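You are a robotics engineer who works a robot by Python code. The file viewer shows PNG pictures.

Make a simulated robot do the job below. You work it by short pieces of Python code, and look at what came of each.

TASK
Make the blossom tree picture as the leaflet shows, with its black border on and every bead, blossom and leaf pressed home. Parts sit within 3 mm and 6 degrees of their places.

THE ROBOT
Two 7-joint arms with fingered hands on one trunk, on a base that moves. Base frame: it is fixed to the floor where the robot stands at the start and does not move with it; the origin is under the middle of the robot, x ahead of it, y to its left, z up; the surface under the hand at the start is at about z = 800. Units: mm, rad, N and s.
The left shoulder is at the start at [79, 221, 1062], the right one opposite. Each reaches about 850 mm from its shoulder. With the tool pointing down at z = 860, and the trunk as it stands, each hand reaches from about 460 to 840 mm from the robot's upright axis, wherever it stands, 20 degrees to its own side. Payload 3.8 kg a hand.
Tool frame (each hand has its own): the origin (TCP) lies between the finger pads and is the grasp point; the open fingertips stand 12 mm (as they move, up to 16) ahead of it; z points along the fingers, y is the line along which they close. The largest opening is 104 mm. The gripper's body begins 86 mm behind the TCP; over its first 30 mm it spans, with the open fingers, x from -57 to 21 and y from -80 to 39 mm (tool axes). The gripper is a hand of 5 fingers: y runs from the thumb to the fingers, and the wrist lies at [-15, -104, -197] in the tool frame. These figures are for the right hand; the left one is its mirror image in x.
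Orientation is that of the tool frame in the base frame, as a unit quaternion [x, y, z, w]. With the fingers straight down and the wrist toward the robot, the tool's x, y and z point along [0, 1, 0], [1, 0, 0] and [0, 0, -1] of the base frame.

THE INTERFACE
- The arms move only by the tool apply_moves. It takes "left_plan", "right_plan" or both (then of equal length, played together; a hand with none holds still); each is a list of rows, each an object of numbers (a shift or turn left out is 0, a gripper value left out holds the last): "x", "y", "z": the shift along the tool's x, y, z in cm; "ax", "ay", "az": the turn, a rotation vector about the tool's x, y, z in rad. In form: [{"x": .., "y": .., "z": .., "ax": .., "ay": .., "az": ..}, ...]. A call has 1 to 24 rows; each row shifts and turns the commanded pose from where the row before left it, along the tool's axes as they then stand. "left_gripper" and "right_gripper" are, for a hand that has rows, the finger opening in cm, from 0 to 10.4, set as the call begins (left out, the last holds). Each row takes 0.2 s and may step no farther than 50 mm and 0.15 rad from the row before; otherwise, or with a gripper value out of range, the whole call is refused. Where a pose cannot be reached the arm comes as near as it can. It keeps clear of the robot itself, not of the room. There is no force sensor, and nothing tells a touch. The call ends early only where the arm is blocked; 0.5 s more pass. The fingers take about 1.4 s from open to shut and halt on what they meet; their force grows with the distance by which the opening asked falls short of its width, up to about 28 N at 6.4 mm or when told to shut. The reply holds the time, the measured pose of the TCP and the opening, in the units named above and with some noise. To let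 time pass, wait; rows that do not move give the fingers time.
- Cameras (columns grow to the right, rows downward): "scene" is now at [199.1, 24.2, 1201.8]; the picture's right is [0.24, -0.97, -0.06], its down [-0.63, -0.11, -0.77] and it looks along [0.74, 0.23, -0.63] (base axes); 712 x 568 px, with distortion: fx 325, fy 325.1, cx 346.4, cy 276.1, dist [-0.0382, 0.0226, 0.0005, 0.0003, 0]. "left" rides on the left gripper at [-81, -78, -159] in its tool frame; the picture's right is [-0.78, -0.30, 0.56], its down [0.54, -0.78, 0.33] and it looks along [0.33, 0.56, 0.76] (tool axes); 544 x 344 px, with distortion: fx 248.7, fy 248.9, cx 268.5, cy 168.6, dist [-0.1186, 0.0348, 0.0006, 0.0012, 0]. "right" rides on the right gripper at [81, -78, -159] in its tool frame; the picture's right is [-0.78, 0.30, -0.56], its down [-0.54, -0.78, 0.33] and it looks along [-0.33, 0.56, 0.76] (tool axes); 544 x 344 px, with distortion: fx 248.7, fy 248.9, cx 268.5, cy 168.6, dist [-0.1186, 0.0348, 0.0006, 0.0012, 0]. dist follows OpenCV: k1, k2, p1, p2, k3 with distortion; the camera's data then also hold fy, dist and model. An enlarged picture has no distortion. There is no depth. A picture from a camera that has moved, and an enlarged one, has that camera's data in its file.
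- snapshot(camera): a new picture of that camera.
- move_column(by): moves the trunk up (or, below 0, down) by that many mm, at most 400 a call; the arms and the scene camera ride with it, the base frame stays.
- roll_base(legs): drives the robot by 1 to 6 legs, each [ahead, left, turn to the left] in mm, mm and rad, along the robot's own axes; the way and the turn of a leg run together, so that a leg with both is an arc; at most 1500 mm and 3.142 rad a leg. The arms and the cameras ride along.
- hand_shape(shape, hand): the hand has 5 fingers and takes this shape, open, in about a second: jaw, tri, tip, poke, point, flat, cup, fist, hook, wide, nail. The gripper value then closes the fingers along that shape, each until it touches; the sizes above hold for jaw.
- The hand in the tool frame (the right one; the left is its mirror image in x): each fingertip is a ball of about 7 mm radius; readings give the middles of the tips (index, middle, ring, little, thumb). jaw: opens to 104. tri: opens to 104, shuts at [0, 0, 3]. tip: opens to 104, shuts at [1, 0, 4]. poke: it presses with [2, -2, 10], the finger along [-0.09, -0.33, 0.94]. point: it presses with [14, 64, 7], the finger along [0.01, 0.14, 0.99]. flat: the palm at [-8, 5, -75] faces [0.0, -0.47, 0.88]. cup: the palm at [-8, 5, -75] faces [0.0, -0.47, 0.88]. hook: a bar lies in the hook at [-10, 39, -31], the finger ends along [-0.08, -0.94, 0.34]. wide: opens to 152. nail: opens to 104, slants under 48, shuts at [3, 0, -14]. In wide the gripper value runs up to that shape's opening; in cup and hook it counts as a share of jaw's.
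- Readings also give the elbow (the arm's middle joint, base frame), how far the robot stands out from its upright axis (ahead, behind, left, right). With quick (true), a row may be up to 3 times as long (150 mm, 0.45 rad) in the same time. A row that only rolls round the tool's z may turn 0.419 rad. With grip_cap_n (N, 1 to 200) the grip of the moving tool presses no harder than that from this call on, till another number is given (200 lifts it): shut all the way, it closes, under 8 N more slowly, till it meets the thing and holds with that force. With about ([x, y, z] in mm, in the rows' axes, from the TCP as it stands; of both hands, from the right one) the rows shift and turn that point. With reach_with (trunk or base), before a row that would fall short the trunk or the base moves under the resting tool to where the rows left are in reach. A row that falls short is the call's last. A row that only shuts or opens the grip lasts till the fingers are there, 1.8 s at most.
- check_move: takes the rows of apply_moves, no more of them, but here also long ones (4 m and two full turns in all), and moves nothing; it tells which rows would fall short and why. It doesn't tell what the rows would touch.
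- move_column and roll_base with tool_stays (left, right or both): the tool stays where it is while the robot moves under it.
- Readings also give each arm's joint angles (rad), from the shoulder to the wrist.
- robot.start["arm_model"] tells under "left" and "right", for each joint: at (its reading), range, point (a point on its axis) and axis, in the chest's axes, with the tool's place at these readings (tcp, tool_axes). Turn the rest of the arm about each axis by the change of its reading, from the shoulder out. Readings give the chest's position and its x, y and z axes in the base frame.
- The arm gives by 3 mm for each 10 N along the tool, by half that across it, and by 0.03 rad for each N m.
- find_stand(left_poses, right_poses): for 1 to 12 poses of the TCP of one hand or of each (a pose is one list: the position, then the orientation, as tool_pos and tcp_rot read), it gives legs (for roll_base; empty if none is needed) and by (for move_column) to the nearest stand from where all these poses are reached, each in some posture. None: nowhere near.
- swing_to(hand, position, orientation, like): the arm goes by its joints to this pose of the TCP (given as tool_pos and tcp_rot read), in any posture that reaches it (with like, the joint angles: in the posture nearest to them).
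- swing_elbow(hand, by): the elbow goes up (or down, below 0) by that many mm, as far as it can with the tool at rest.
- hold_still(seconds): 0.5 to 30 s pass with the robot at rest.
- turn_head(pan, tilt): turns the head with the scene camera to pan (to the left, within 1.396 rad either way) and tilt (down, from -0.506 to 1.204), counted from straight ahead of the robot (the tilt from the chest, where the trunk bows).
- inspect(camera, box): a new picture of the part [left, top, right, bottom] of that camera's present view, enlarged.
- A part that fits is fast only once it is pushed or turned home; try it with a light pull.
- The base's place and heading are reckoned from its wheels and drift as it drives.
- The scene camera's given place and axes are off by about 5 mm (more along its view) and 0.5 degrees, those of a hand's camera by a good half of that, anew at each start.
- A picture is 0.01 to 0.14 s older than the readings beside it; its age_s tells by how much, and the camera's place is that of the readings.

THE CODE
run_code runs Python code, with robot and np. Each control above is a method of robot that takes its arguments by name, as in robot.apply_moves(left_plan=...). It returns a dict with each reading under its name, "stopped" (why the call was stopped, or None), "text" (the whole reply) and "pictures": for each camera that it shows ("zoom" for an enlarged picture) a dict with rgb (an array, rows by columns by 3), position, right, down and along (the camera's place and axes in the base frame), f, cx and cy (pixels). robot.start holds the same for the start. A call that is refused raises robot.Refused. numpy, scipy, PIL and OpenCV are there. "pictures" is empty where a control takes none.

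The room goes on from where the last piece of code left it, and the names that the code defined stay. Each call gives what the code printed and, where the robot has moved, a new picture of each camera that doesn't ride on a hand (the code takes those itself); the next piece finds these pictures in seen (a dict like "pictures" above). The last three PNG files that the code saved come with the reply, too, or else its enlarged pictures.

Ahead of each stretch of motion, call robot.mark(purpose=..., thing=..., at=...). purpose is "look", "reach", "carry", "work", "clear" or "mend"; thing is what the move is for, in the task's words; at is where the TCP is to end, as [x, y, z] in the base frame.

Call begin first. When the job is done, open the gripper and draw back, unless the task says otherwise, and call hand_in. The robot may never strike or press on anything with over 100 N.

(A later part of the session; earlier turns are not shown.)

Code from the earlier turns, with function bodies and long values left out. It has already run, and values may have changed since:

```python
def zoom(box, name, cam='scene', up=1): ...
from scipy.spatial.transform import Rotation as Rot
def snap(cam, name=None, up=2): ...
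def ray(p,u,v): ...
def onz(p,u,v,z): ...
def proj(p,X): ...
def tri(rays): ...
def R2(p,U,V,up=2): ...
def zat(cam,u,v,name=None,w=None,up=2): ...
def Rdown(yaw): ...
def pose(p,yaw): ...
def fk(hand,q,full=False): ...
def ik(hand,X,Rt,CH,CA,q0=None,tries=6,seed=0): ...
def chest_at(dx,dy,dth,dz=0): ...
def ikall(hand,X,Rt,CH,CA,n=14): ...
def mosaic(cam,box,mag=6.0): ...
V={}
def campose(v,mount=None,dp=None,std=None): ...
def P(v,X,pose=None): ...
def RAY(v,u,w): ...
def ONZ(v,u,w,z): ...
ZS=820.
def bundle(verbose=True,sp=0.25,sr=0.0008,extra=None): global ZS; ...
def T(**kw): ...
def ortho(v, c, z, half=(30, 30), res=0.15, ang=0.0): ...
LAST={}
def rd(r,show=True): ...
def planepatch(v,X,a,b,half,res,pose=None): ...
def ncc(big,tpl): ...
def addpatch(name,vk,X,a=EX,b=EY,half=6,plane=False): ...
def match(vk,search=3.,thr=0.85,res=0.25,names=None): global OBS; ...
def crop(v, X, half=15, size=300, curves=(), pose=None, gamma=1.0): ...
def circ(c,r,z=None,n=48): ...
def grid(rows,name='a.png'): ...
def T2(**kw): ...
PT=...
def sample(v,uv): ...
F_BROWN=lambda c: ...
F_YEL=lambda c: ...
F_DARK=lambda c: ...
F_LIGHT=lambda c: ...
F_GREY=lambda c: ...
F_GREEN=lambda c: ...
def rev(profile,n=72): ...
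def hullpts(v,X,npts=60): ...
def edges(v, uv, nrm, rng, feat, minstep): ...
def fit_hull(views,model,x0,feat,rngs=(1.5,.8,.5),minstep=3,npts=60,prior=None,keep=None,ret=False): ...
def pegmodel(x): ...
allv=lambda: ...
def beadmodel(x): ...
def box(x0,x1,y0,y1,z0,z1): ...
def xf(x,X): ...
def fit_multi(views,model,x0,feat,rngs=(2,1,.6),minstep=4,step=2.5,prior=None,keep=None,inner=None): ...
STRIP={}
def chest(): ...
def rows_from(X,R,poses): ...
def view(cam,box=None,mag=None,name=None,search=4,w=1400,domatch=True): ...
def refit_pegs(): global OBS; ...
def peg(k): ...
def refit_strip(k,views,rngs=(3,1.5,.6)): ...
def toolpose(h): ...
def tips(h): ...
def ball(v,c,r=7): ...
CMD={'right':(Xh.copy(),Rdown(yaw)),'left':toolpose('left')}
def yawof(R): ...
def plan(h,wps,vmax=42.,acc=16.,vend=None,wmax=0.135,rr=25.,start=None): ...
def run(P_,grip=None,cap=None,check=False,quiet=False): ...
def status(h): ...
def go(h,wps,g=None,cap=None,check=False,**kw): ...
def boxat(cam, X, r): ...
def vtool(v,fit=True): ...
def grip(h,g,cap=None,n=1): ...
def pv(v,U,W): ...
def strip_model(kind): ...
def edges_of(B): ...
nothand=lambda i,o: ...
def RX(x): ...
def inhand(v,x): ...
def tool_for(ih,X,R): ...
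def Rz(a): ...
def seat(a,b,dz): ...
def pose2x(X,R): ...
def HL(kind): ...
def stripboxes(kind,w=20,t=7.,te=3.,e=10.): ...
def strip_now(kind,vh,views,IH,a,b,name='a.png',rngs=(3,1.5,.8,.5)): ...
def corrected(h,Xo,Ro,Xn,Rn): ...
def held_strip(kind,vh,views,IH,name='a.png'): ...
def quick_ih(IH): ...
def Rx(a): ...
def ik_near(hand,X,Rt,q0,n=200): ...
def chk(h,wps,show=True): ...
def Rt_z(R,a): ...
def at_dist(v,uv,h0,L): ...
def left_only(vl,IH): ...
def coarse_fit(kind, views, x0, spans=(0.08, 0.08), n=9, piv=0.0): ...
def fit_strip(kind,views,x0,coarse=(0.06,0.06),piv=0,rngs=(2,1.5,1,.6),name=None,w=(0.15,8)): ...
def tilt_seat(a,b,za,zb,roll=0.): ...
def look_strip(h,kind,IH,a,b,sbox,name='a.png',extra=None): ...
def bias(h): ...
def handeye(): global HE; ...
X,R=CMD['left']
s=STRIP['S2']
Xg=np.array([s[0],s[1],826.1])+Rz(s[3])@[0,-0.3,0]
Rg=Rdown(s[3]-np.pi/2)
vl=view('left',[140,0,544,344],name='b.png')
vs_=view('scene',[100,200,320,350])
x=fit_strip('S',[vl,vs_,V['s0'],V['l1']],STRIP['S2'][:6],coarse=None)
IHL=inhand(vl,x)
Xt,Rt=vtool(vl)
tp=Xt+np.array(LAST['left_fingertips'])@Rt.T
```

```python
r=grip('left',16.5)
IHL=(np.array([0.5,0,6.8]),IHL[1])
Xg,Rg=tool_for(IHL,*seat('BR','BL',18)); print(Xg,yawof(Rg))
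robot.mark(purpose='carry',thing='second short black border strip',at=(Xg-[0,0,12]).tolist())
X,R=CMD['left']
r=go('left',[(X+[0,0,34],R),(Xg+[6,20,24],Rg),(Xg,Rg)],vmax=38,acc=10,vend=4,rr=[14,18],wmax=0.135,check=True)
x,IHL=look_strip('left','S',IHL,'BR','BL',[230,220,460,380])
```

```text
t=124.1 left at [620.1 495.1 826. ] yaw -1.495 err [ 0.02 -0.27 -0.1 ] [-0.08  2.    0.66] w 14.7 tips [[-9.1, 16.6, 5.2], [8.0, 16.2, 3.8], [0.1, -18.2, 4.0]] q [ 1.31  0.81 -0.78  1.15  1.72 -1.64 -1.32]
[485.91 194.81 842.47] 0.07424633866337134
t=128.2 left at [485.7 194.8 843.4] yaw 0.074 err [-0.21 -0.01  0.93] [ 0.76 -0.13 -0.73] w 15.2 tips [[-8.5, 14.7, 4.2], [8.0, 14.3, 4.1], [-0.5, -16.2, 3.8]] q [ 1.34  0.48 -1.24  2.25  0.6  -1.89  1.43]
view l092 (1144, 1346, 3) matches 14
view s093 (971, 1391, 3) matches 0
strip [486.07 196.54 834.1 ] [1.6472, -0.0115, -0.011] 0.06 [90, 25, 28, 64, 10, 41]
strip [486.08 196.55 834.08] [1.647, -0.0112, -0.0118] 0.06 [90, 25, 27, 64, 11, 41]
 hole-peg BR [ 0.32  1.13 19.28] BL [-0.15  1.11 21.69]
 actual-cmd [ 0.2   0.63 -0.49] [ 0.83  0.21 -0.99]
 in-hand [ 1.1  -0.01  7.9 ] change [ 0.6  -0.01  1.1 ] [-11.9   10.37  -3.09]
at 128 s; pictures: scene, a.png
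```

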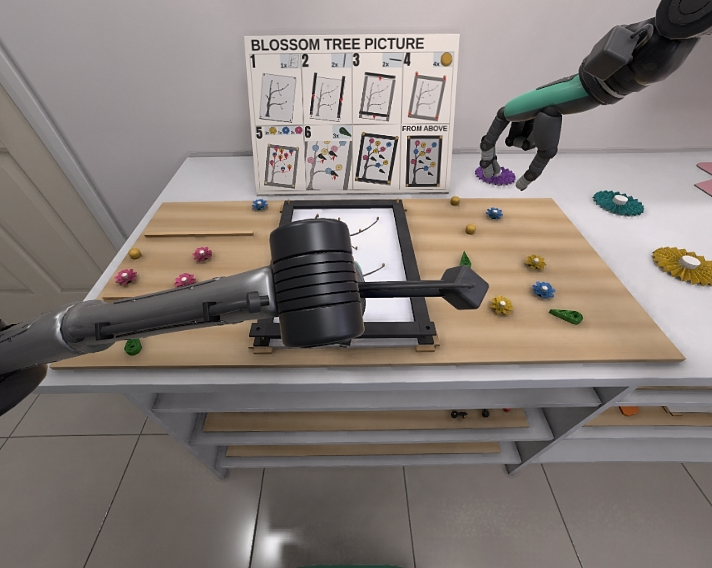

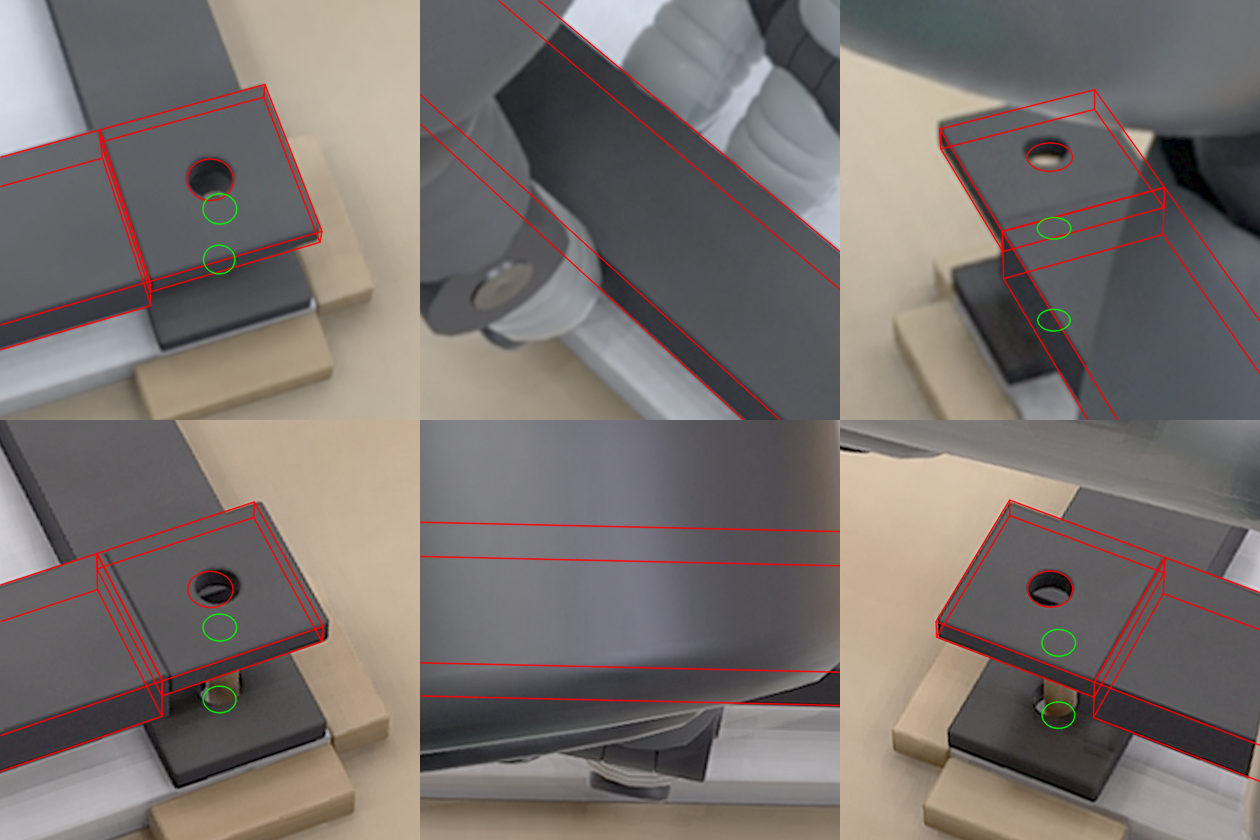

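```python
vl=V['l092']; vs_=view('scene',[230,100,460,380]); bundle(False)
x=fit_strip('S',[vl,vs_],x,coarse=None); x=strip_now('S',vl,[vl,vs_],inhand(vl,x),'BR','BL',rngs=(1,.6)); IHL=inhand(vl,x)
```

```text
view s094 (1700, 1398, 3) matches 35
strip [485.96 196.53 834.31] [1.6484, -0.0137, -0.0103] 0.058 [89, 23, 35, 64, 11, 41]
strip [485.96 196.53 834.31] [1.6484, -0.0137, -0.0101] 0.059 [89, 24, 35, 64, 12, 41]
 hole-peg BR [ 0.35  1.12 19.24] BL [-0.42  1.06 22.19]
 actual-cmd [ 0.2   0.63 -0.49] [ 0.84  0.21 -0.99]
at 128 s; pictures: a.png
```

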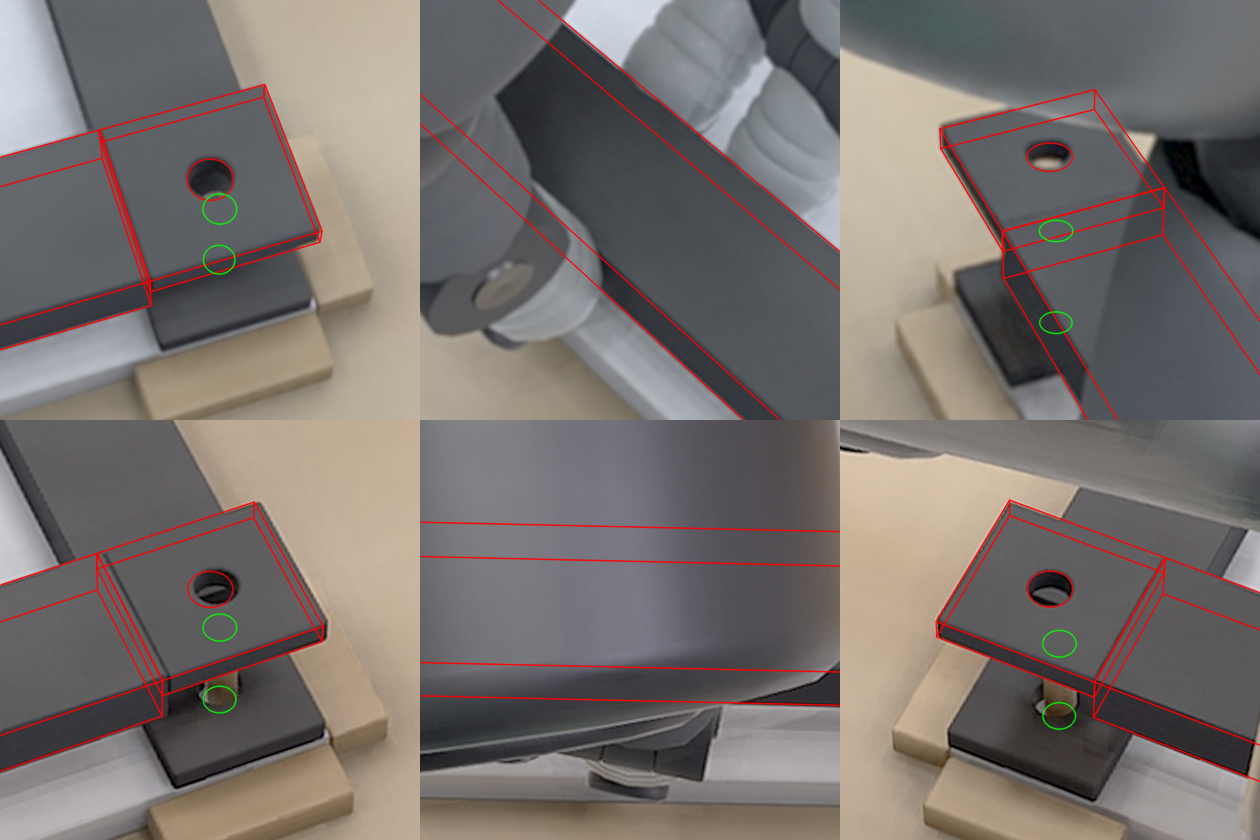

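```python
x[1]-=0.25
ps=[corrected('left',x[:3],RX(x),*tilt_seat('BR','BL',a,a,0.0)) for a in (15,13.5,11.5,9,6.5,5.0)]
r=run({'left':ps})
x,IHL=look_strip('left','S',IHL,'BR','BL',[230,140,460,380])
```

```text
t=130.1 left at [485.6 193.9 831.3] yaw 0.074 err [-0.38 -0.13  0.43] [ 3.59 -1.08  2.76] w 15.2 tips [[-8.5, 14.7, 4.2], [8.9, 14.9, 4.4], [-0.5, -16.2, 3.8]] q [ 1.32  0.49 -1.25  2.25  0.58 -1.86  1.44]
view l095 (1144, 1346, 3) matches 12
view s096 (1456, 1393, 3) matches 16
strip [484.79 194.8  824.4 ] [1.6431, 0.0462, -0.0436] 0.055 [91, 24, 17, 66, 27, 20]
strip [484.81 194.81 824.4 ] [1.6429, 0.0463, -0.0462] 0.051 [91, 23, 16, 66, 26, 19]
 hole-peg BR [-1.66 -0.28 15.74] BL [-1.2  -0.46  5.76]
 actual-cmd [-1.15 -0.74  0.65] [6.31 0.74 4.48]
 in-hand [1.56 0.11 7.11] change [ 0.47  0.24 -0.56] [-46.33 -51.78   6.77]
at 130 s; pictures: scene, a.png
```

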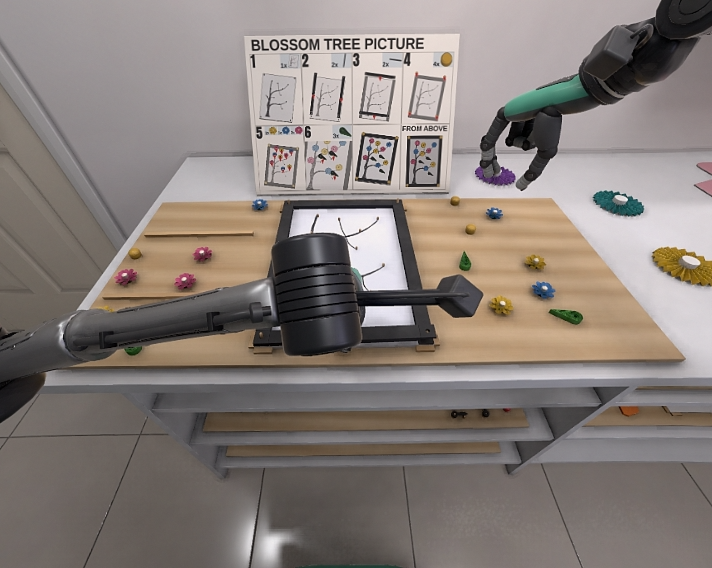

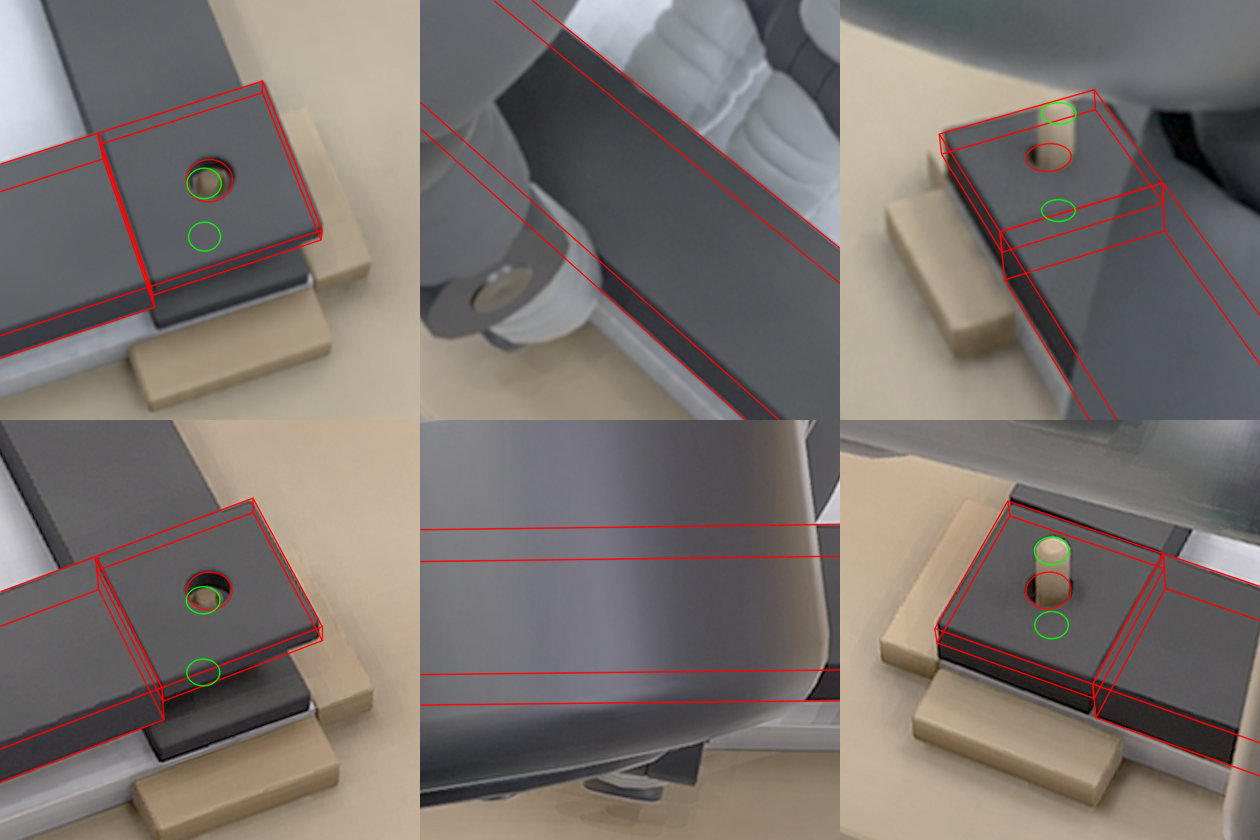

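```python
X,R=CMD['left']; dR=Rz(0.003)@Rx(0.008)
r=run({'left':[(X+[1.15,0.35,0],dR@R),(X+[1.15,0.35,-0.6],Rx(0.008)@dR@R)]})
x,IHL=look_strip('left','S',IHL,'BR','BL',[230,140,460,380])
```

```text
t=131.0 left at [487.3 195.7 830. ] yaw 0.075 err [ 0.17  1.32 -0.27] [-1.1  -0.69  1.21] w 15.2 tips [[-8.0, 15.1, 4.5], [8.9, 14.9, 4.4], [0.0, -17.4, 2.7]] q [ 1.32  0.49 -1.25  2.24  0.58 -1.86  1.43]
view l097 (1144, 1346, 3) matches 12
view s098 (1456, 1393, 3) matches 16
strip [487.01 195.82 822.22] [1.645, 0.0361, -0.0468] 0.04 [92, 20, 16, 71, 23, 20]
strip [487.   195.83 822.23] [1.6449, 0.0362, -0.0444] 0.042 [92, 21, 16, 71, 24, 19]
 hole-peg BR [ 0.71  0.68 12.48] BL [0.74 0.57 4.67]
 actual-cmd [ 0.76  0.14 -1.29] [-0.24  0.58 -0.24]
 in-hand [ 1.35 -0.78  6.76] change [-0.22 -0.89 -0.35] [ 2.63  0.7  -3.68]
at 131 s; pictures: scene, a.png
```

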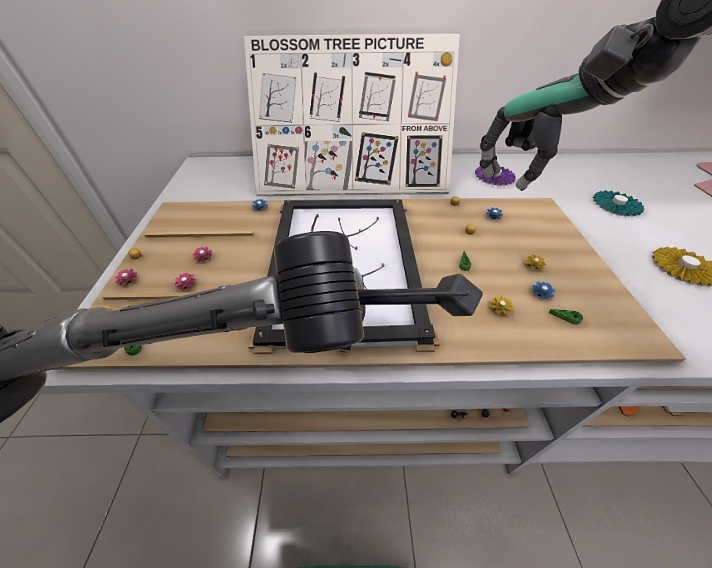

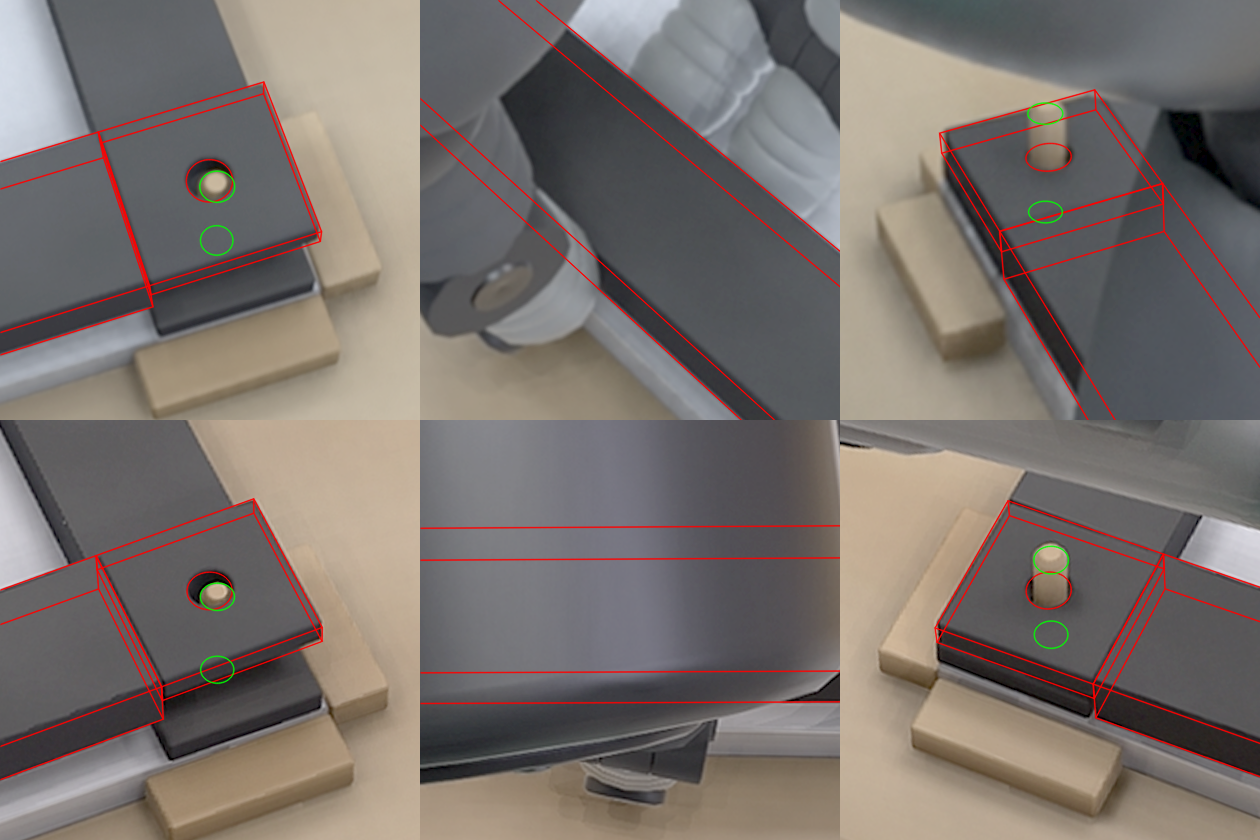

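```python
X,R=CMD['left']
robot.mark(purpose='clear',thing='second short black border strip',at=(X+[0,0,30]).tolist())
d=np.array([-0.5,-0.4,0])
r=run({'left':[(X+d,R),(X+d,R),(X+d+[0,0,1],R),(X+d+[0,0,5],R)]},{'left':27})
vl=view('left',[140,0,544,344]); vs_=view('scene',[230,140,460,380]); bundle(False)
x=fit_strip('S',[vl,vs_],pose2x(*seat('BR','BL',0.3)),coarse=(0.01,0.03)); x=strip_now('S',vl,[vl,vs_],inhand(vl,x),'BR','BL',rngs=(1,.6))
```

```text
t=133.0 left at [486.1 194.  834.5] yaw 0.075 err [-0.53  0.02 -0.77] [-1.1  -0.69  1.21] w 25.7 tips [[-7.7, 19.6, 4.5], [8.0, 19.7, 4.4], [0.2, -21.7, 2.8]] q [ 1.33  0.48 -1.24  2.24  0.59 -1.88  1.42]
view l099 (1144, 1346, 3) matches 13
view s100 (1456, 1393, 3) matches 16
strip [485.93 195.97 818.02] [1.6436, -0.0002, -0.0198] 0.057 [97, 3, 29, 52, 19, 18]
strip [485.95 195.94 818.  ] [1.6441, -0.0008, -0.0279] 0.057 [97, 1, 30, 54, 19, 18]
 hole-peg BR [-0.27  0.57  4.29] BL [-0.09  0.61  4.47]
 actual-cmd [ 0.02  0.8  -0.98] [-0.99 -0.99 -1.98]
at 133 s; pictures: scene, a.png
```

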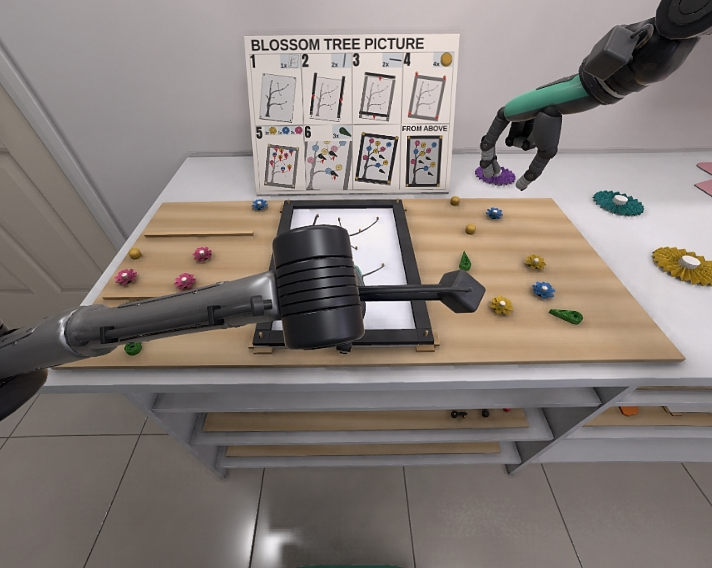

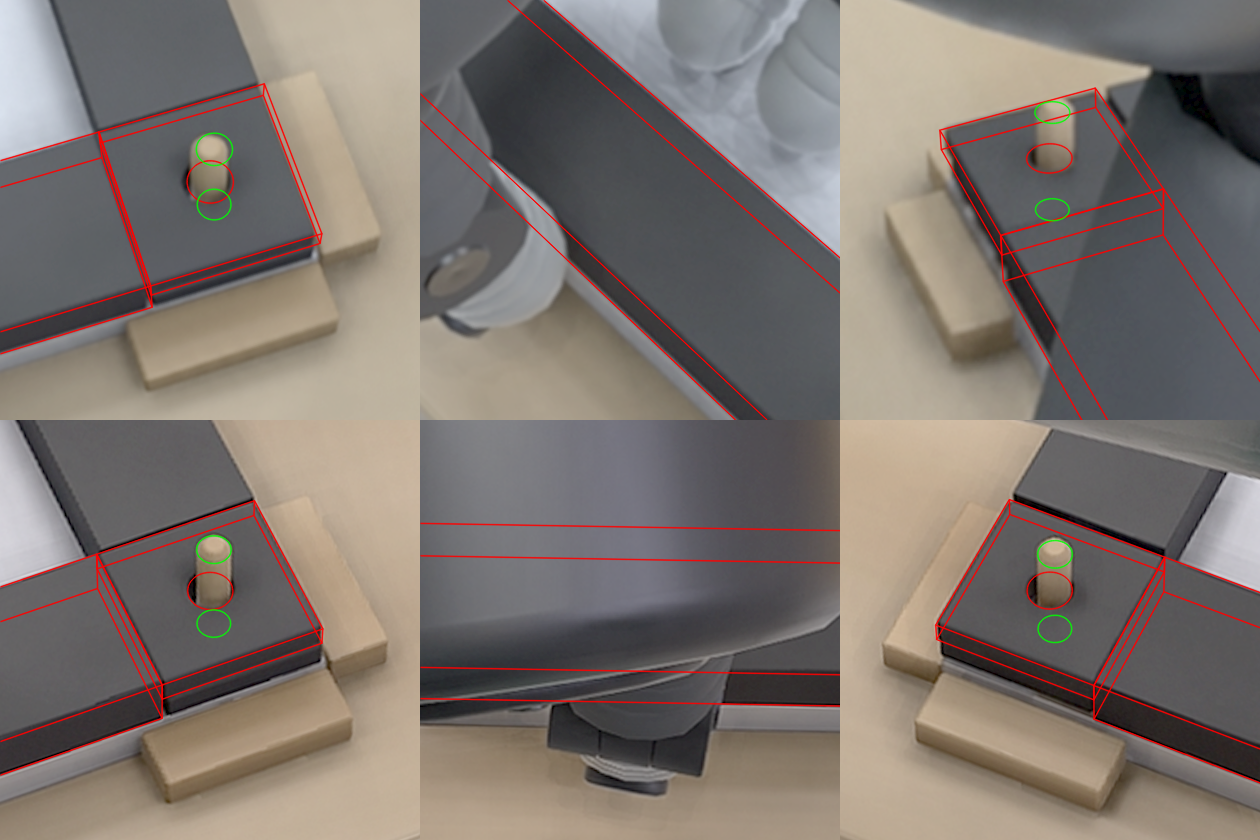

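```python
ZB=ZS-5.3
BPROF=[(8.3,0),(8.85,0.6),(8.85,8.5),(8.4,10.5),(6.9,12.6),(4.0,13.8),(0.01,14)]
BEADPTS=rev(BPROF)
def tiltR(a,b): return Rot.from_rotvec([a,b,0]).as_matrix()
BEAD={}
for k,vk in dict(beadA=['s0','s1','r0','r1','r071','r002'],beadB=['s0','s1','r0','r1','r071','r002'],beadC=['s0','s1','r1','l0','l1','l078','s079','r045'],beadD=['s0','s1','r1','l0','l1','s042','r045']).items():
    x,e,n=fit_hull([V[j] for j in vk],lambda x:BEADPTS+x[:3],[PT[k][0]+2,PT[k][1]+.5,ZB],F_YEL,rngs=(3,1.5,.8,.5),minstep=2); BEAD[k]=x; print(k,x,round(e,3),n)
def finger_keep(v_hand,h,r=8.0):
    Xt,Rt=vtool(v_hand); tp=np.array(LAST[h+'_fingertips']); caps=[]
    for i,d in ((0,[0,.55,-.83]),(1,[0,.55,-.83]),(4,[0,-.45,-.89])):
        caps+= [Xt+Rt@(tp[i]+np.array(d)*s) for s in np.arange(0,50,3.)]
    caps=np.array(caps)
    def keep(v,X,n=None):
        p=campose(v)[0]; D=X-p; L=np.linalg.norm(D,axis=1); D=D/L[:,None]; C=caps-p; t=D@C.T
        d2=(C*C).sum(1)[None]-t*t
        return ~((d2<r*r)&(t<L[:,None]+2)).any(1)
    return keep
X,R=CMD['left']; b=BEAD['beadC']; yawL=-1.1
Xg=np.array([b[0],b[1],ZB+12.0]); Rg=Rdown(yawL)
robot.mark(purpose='reach',thing='bead',at=Xg.tolist())
r=go('left',[(X+[0,0,25],R),(Xg+[0,0,38],Rg),(Xg,Rg)],vmax=38,acc=12,vend=3,rr=[12,18],check=True)
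vl=view('left',[160,0,544,300],name='b.png'); vs_=view('scene',[130,220,340,360]); bundle(False)
def show_tips(vh,views,X,half=30,curves=(),name='a.png',size=640,gamma=.75):
    h=vh['cam']; Xt,Rt=vtool(vh); tp=Xt+np.array(LAST[h+'_fingertips'])@Rt.T
    grid([[crop(v,X,half,size,list(curves)+[(ball(v,t),(0,255,0)) for t in tp[[0,1,4]]],gamma=gamma)[0] for v in views]],name)
Xt,Rt=vtool(vl); print('bead in tool',Rt.T@(b-Xt))
show_tips(vl,[vl,vs_],b+[0,0,9],curves=[circ(b,8.85,b[2]+z) for z in (0.6,8.5)])
```

```text
beadA [828.   -7.6 812.6] 0.171 [60, 59, 60, 58, 5]
beadB [735.25 -20.25 812.13] 0.128 [58, 60, 60, 60, 60, 58]
beadC [511.89 425.25 813.34] 0.129 [59, 58, 57, 58, 59, 56, 57, 54]
beadD [634.48 566.23 813.44] 0.175 [54, 59, 58, 49, 52, 52, 53]
t=136.1 left at [511.8 424.9 824.7] yaw -1.098 err [-0.09 -0.35  0.28] [-1.95 -0.47  1.69] w 25.7 tips [[-7.7, 19.6, 4.5], [8.0, 19.7, 4.4], [0.2, -21.7, 2.8]] q [ 1.15  1.33 -0.92  2.    1.79 -1.07 -0.64]
view l101 (1005, 1274, 3) matches 24
view s102 (857, 1278, 3) matches 21
bead in tool [ 0.59 -0.05 10.64]
at 136 s; pictures: scene, b.png, a.png
```

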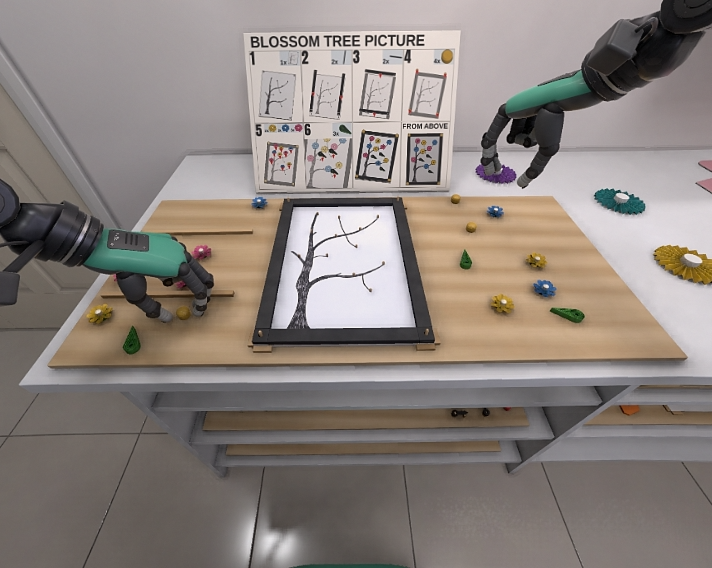

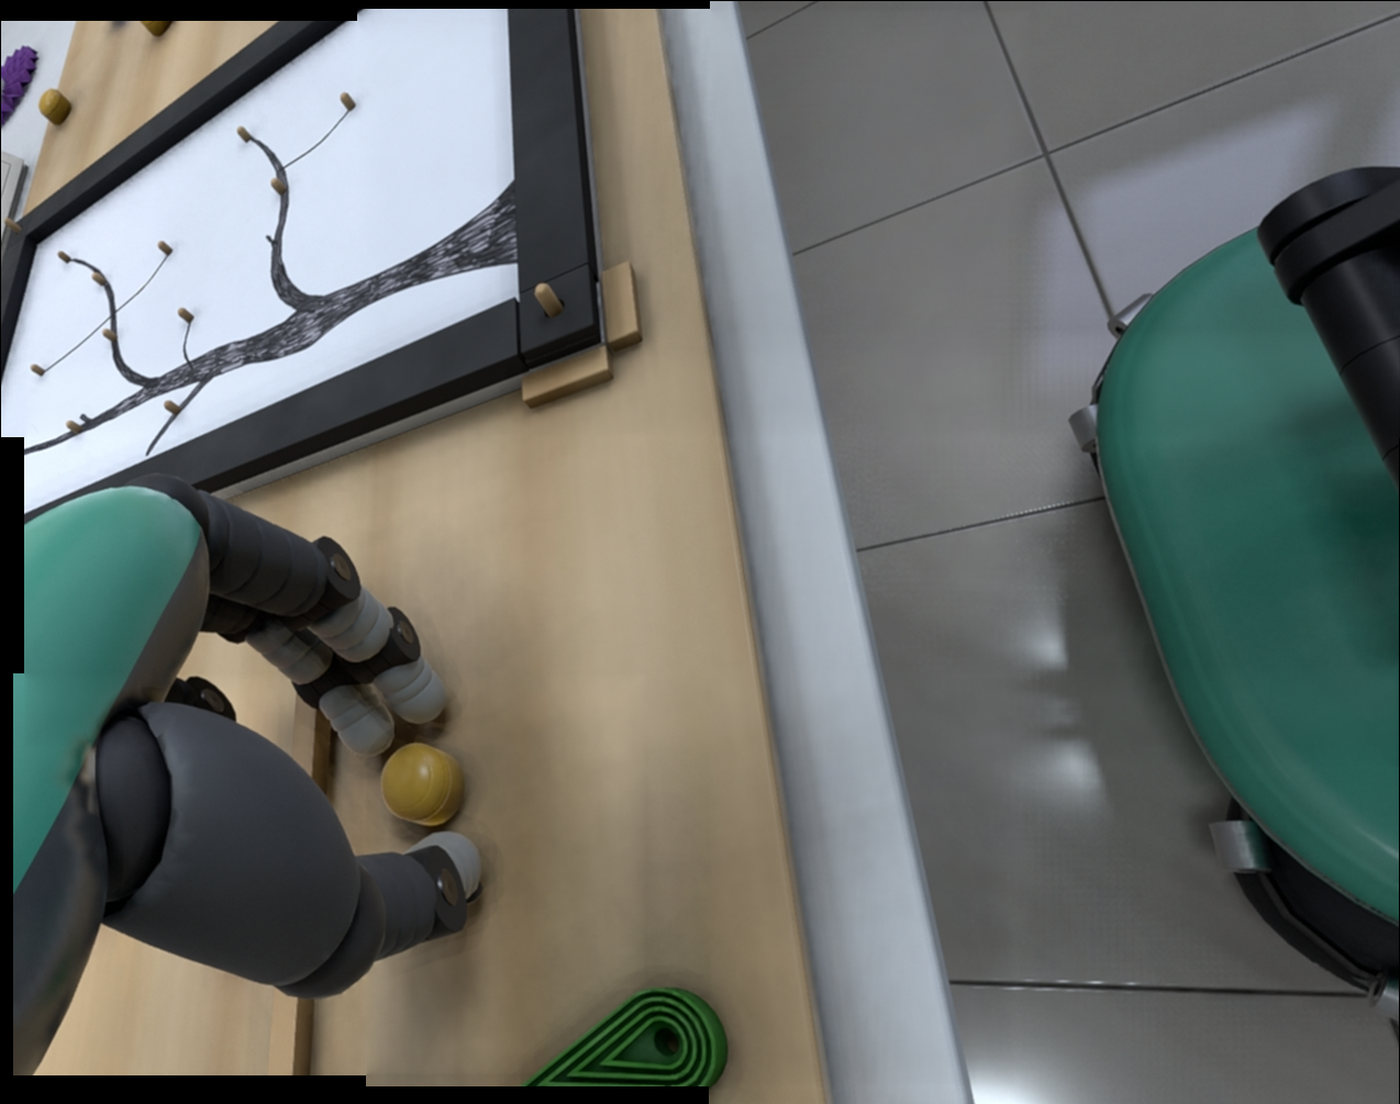

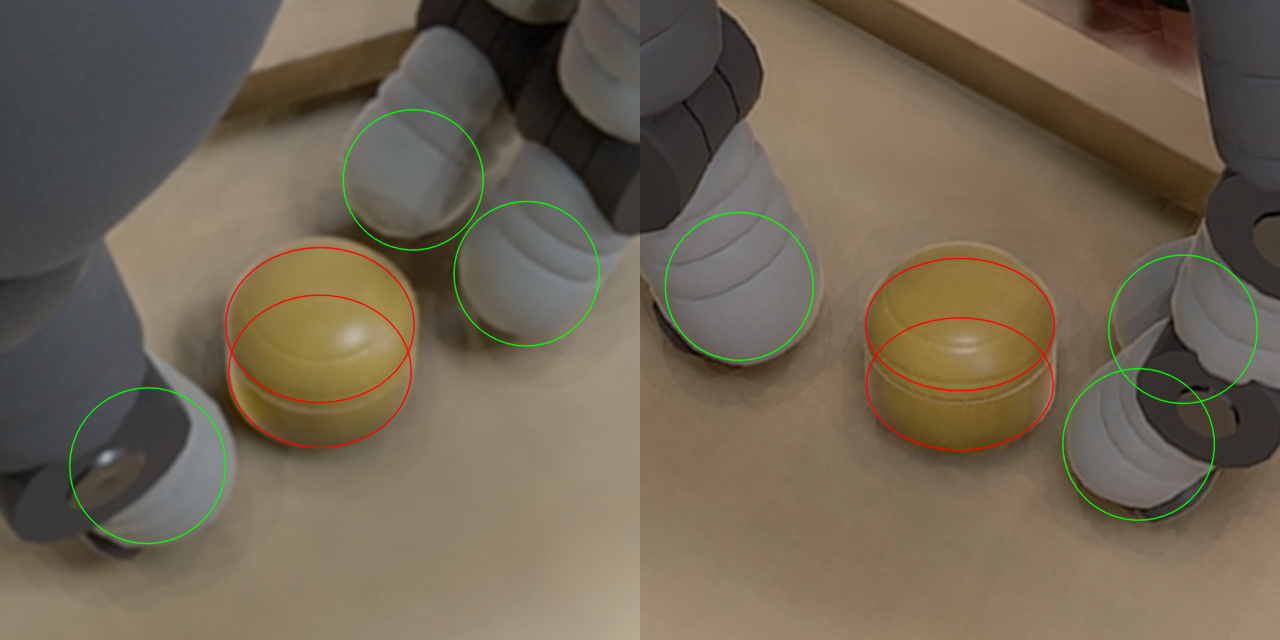

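```python
def fit_bead(vh,views,X0,tilt=False):
    keep=finger_keep(vh,vh['cam']); c=np.array([0,0,7.])
    model=lambda x:(BEADPTS-c)@tiltR(x[3],x[4]).T+c+x[:3]
    x,e,n=fit_hull(views,model,[*X0,0,0],F_YEL,rngs=(3,2,1,.6),minstep=2,npts=90,keep=keep,prior=lambda x:np.r_[x[3:]*(6 if tilt else 100),(x[:3]-X0)*0.05])
    Rb=tiltR(x[3],x[4]); base=x[:3]+c-Rb@c
    return base,Rb,e,n
def look_bead(h,ih,pk,name='a.png'):
    X,R=CMD[h]; vh=view(h,[160,0,480,300] if h=='left' else [64,0,384,300],mag=4)
    u=P(V['s100'],X)/6; p=robot.snapshot(camera='scene')['pictures']['scene']; u=proj(p,X)
    vs=view('scene',[min(u[0]-30,280),min(u[1]-30,170),max(u[0]+30,390),max(u[1]+30,310)]); bundle(False)
    Xt,Rt=vtool(vh); base,Rb,e,n=fit_bead(vh,[vh,vs],Xt+Rt@ih,tilt=True); ih2=Rt.T@(base-Xt)
    print('bead-peg',base-peg(pk),'tilt',Rot.from_matrix(Rb).as_rotvec()[:2].round(3).tolist(),round(e,3),n,'in hand',ih2,'actual-cmd',Xt-X)
    cv=[circ([0,0,z],r_)@Rb.T+base for r_,z in((8.85,.6),(8.85,8.0),(4,13.8))]+[(circ(peg(pk)+[0,0,z],2),(0,255,255)) for z in(7.1,14.7)]
    grid([[crop(v,base+[0,0,3],24,600,cv,gamma=.75)[0] for v in (vh,vs)]],name)
    return base,ih2,vh,vs
r=grip('left',12.5)
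ih=np.array([0.3,0.5,10.8]); X,R=CMD['left']
Xg=peg('BL')+[0,0,20]-R@ih
robot.mark(purpose='carry',thing='bead',at=(Xg-[0,0,13]).tolist())
r=go('left',[(X+[0,0,38],R),(Xg+[0,0,14],R),(Xg,R)],vmax=32,acc=10,vend=3,rr=[16,8],check=True)
base,ih,vh,vs=look_bead('left',ih,'BL')
```

```text
t=137.4 left at [511.9 424.6 825.1] yaw -1.096 err [ 0.01 -0.65  0.68] [-1.48 -2.41  3.64] w 12.5 tips [[-8.9, 13.5, 4.0], [9.9, 13.3, 3.6], [-0.8, -10.7, 2.3]] q [ 1.15  1.33 -0.92  2.    1.79 -1.07 -0.63]
t=139.7 left at [477.4 303.7 848.4] yaw -1.098 err [-0.15  0.6  -0.13] [ 0.47 -1.95  1.69] w 12.6 tips [[-8.2, 14.1, 3.8], [9.1, 12.2, 3.8], [0.4, -14.0, 2.9]] q [ 1.21  1.12 -0.96  2.23  1.5  -1.12 -0.17]
view l103 (1325, 1428, 3) matches 3
view s104 (1166, 985, 3) matches 28
bead-peg [ 0.36 -0.64 18.94] tilt [-0.055, 0.048] 0.088 [60, 42] in hand [-0.66  1.19 10.78] actual-cmd [ 0.91  0.45 -1.08]
at 140 s; pictures: scene, a.png
```

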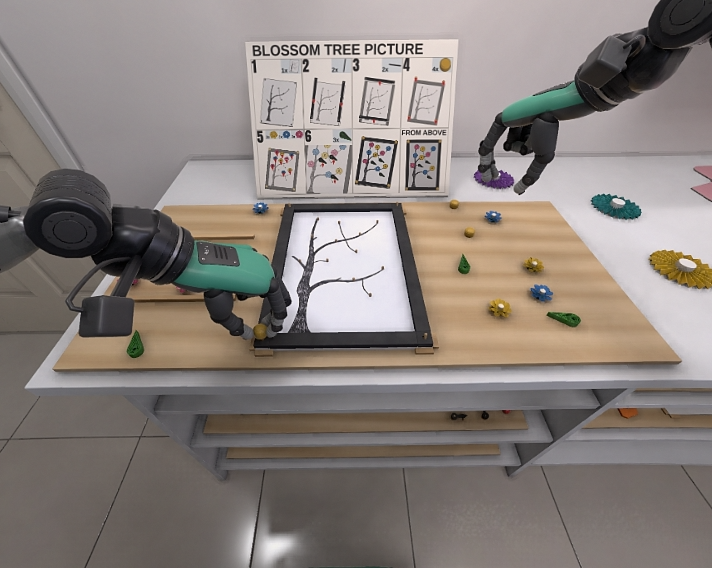

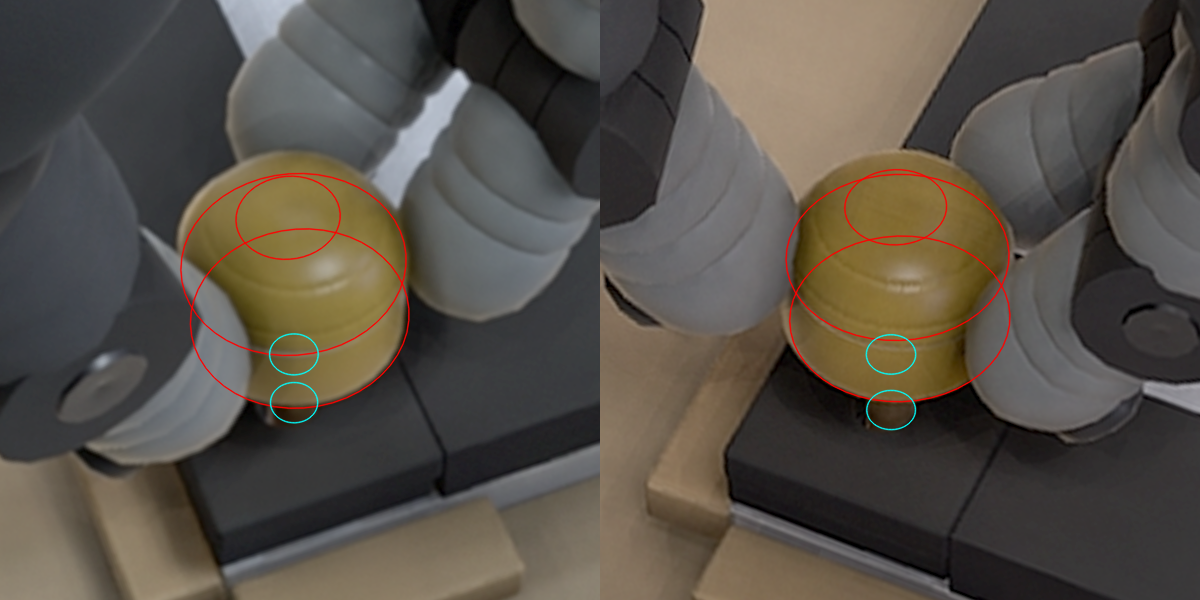

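```python
X,R=CMD['left']; d=np.array([-0.3,0.4,0])
r=run({'left':[(X+d-[0,0,z],R) for z in (1.8,3.5,5.2,7.0)]})
base,ih,vh,vs=look_bead('left',ih,'BL')
```

```text
t=141.0 left at [477.8 303.6 842.2] yaw -1.094 err [0.55 0.1  0.67] [ 0.47 -1.94  5.58] w 13.7 tips [[-7.9, 15.3, 4.2], [9.4, 13.3, 3.9], [0.4, -14.0, 2.9]] q [ 1.19  1.12 -0.97  2.23  1.48 -1.1  -0.17]
view l105 (1325, 1428, 3) matches 2
view s106 (1190, 979, 3) matches 28
bead-peg [-0.25 -0.57 12.52] tilt [-0.029, -0.034] 0.071 [68, 41] in hand [-0.95  0.73 10.69] actual-cmd [ 1.07 -0.19 -0.58]
at 141 s; pictures: scene, a.png
```

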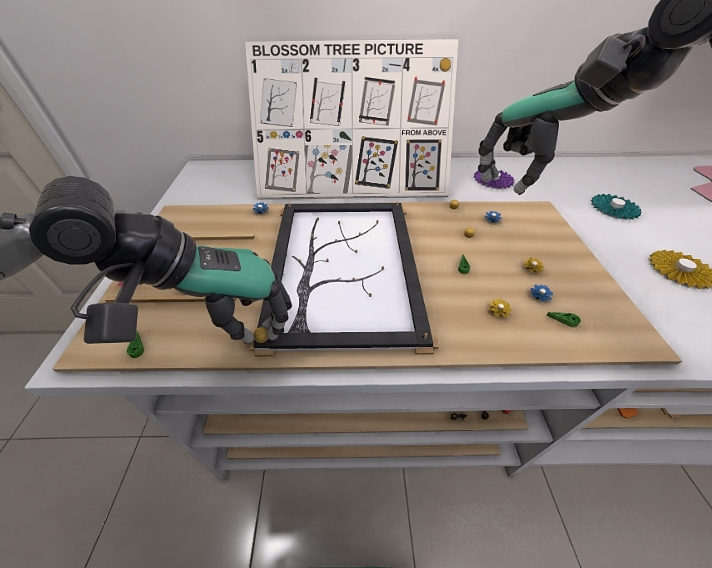

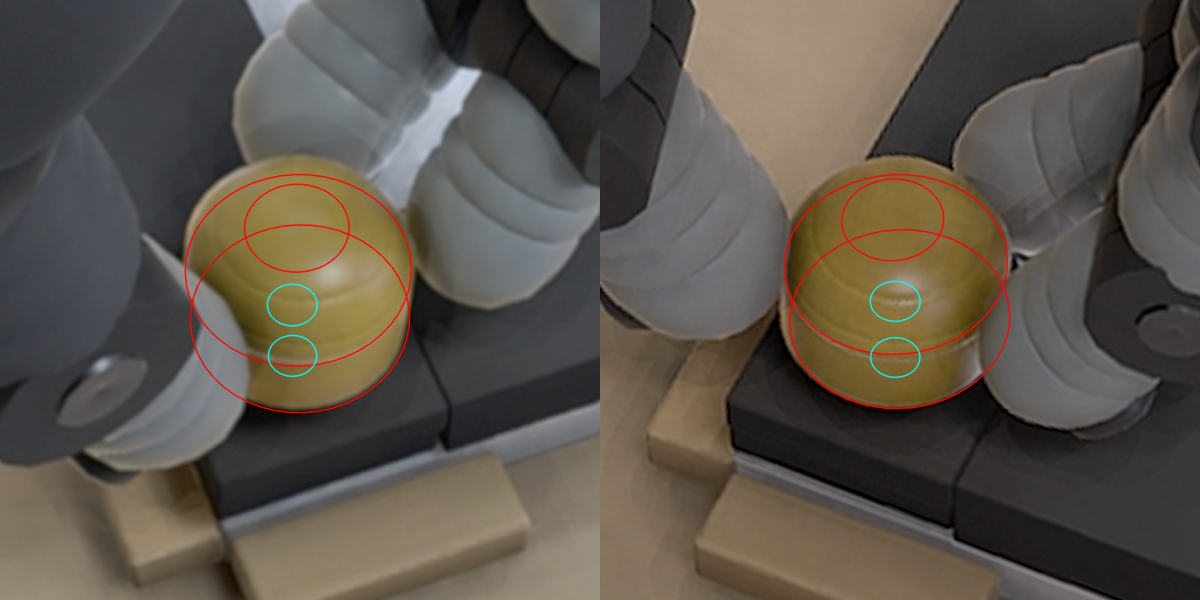

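```python
import inspect as _i
h='left'; X,R=CMD[h]
Xn=X+[0.2,0.4,-5.4-3.0]
robot.mark(purpose='work',thing='bead on the bottom-left corner peg',at=Xn.tolist())
run({h:[(X+[0.2,0.4,-3],R),(X+[0.2,0.4,-6],R),(Xn,R),(Xn,R)]})
base,ih,vh,vs=look_bead(h,np.array([-0.95,0.73,8.5]),'BL')
```

```text
t=142.3 left at [478.1 304.4 836.6] yaw -1.096 err [0.65 0.5  3.47] [-2.49 -6.77  3.64] w 11.7 tips [[-9.1, 13.9, 4.5], [7.8, 11.1, 4.0], [-0.4, -13.1, 3.1]] q [ 1.2   1.13 -1.    2.22  1.48 -1.08 -0.18]
view l107 (1325, 1428, 3) matches 2
view s108 (1208, 967, 3) matches 28
bead-peg [-0.71 -0.49  9.58] tilt [-0.039, 0.045] 0.077 [64, 45] in hand [-1.32  1.22  9.12] actual-cmd [0.47 0.08 3.31]
at 142 s; pictures: scene, a.png
```

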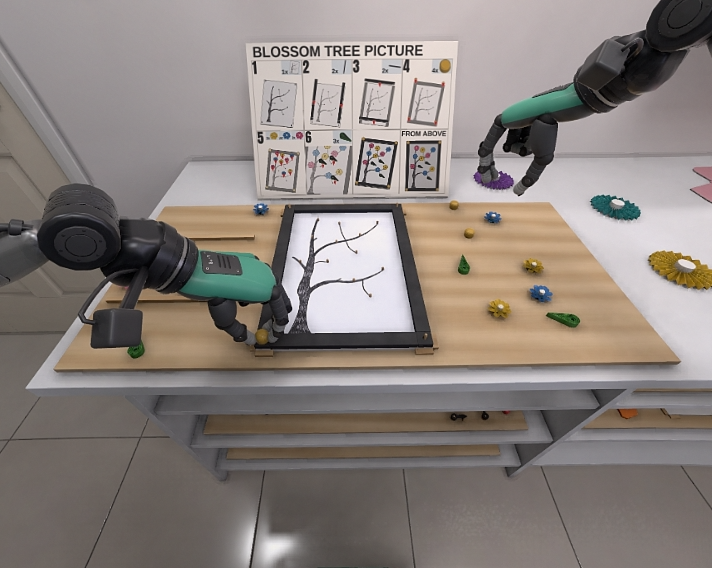

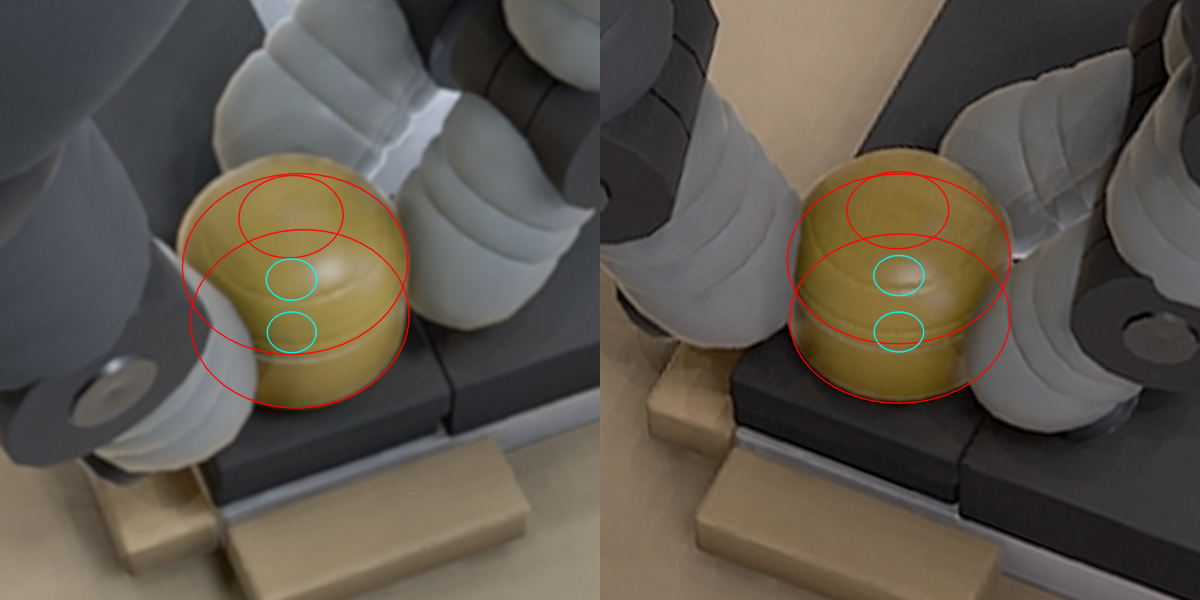

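```python
h='left'; X,R=CMD[h]
pk=peg('BL')
Xh=np.r_[pk[:2]-(R@[0,2.2,0])[:2],ZS+9.6+26.5]
robot.mark(purpose='reach',thing='top of the bead on the bottom-left peg',at=Xh.tolist())
run({h:[(X+[0,0,3.3],R),(X+[0,0,4],R),(np.r_[X[:2],X[2]+13],R),(Xh,R)]},{h:20})
grip(h,0)
base,ih,vh,vs=look_bead(h,R.T@(pk+[0,0,9.6]-Xh),'BL')
```

```text
t=143.6 left at [477.9 305.9 854.1] yaw -1.096 err [0.83 1.17 0.26] [-1.01 -4.36  3.64] w 20.9 tips [[-9.5, 17.1, 4.4], [8.3, 17.4, 4.3], [-0.2, -17.9, 2.9]] q [ 1.23  1.13 -0.97  2.23  1.51 -1.12 -0.17]
t=145.1 left at [477.9 305.9 853.8] yaw -1.096 err [ 0.83  1.17 -0.04] [-1.48 -2.41  3.64] w 0.0 tips [[-8.3, 2.8, 4.4], [9.9, 1.9, 2.2], [0.3, -3.9, 2.0]] q [ 1.23  1.13 -0.97  2.23  1.51 -1.12 -0.17]
view l109 (1325, 1428, 3) matches 2
view s110 (1154, 991, 3) matches 28
bead-peg [-0.41 -0.04  8.8 ] tilt [-0.028, 0.069] 0.09 [36, 42] in hand [-1.39  1.85 27.52] actual-cmd [0.92 0.35 0.21]
at 145 s; pictures: scene, a.png
```

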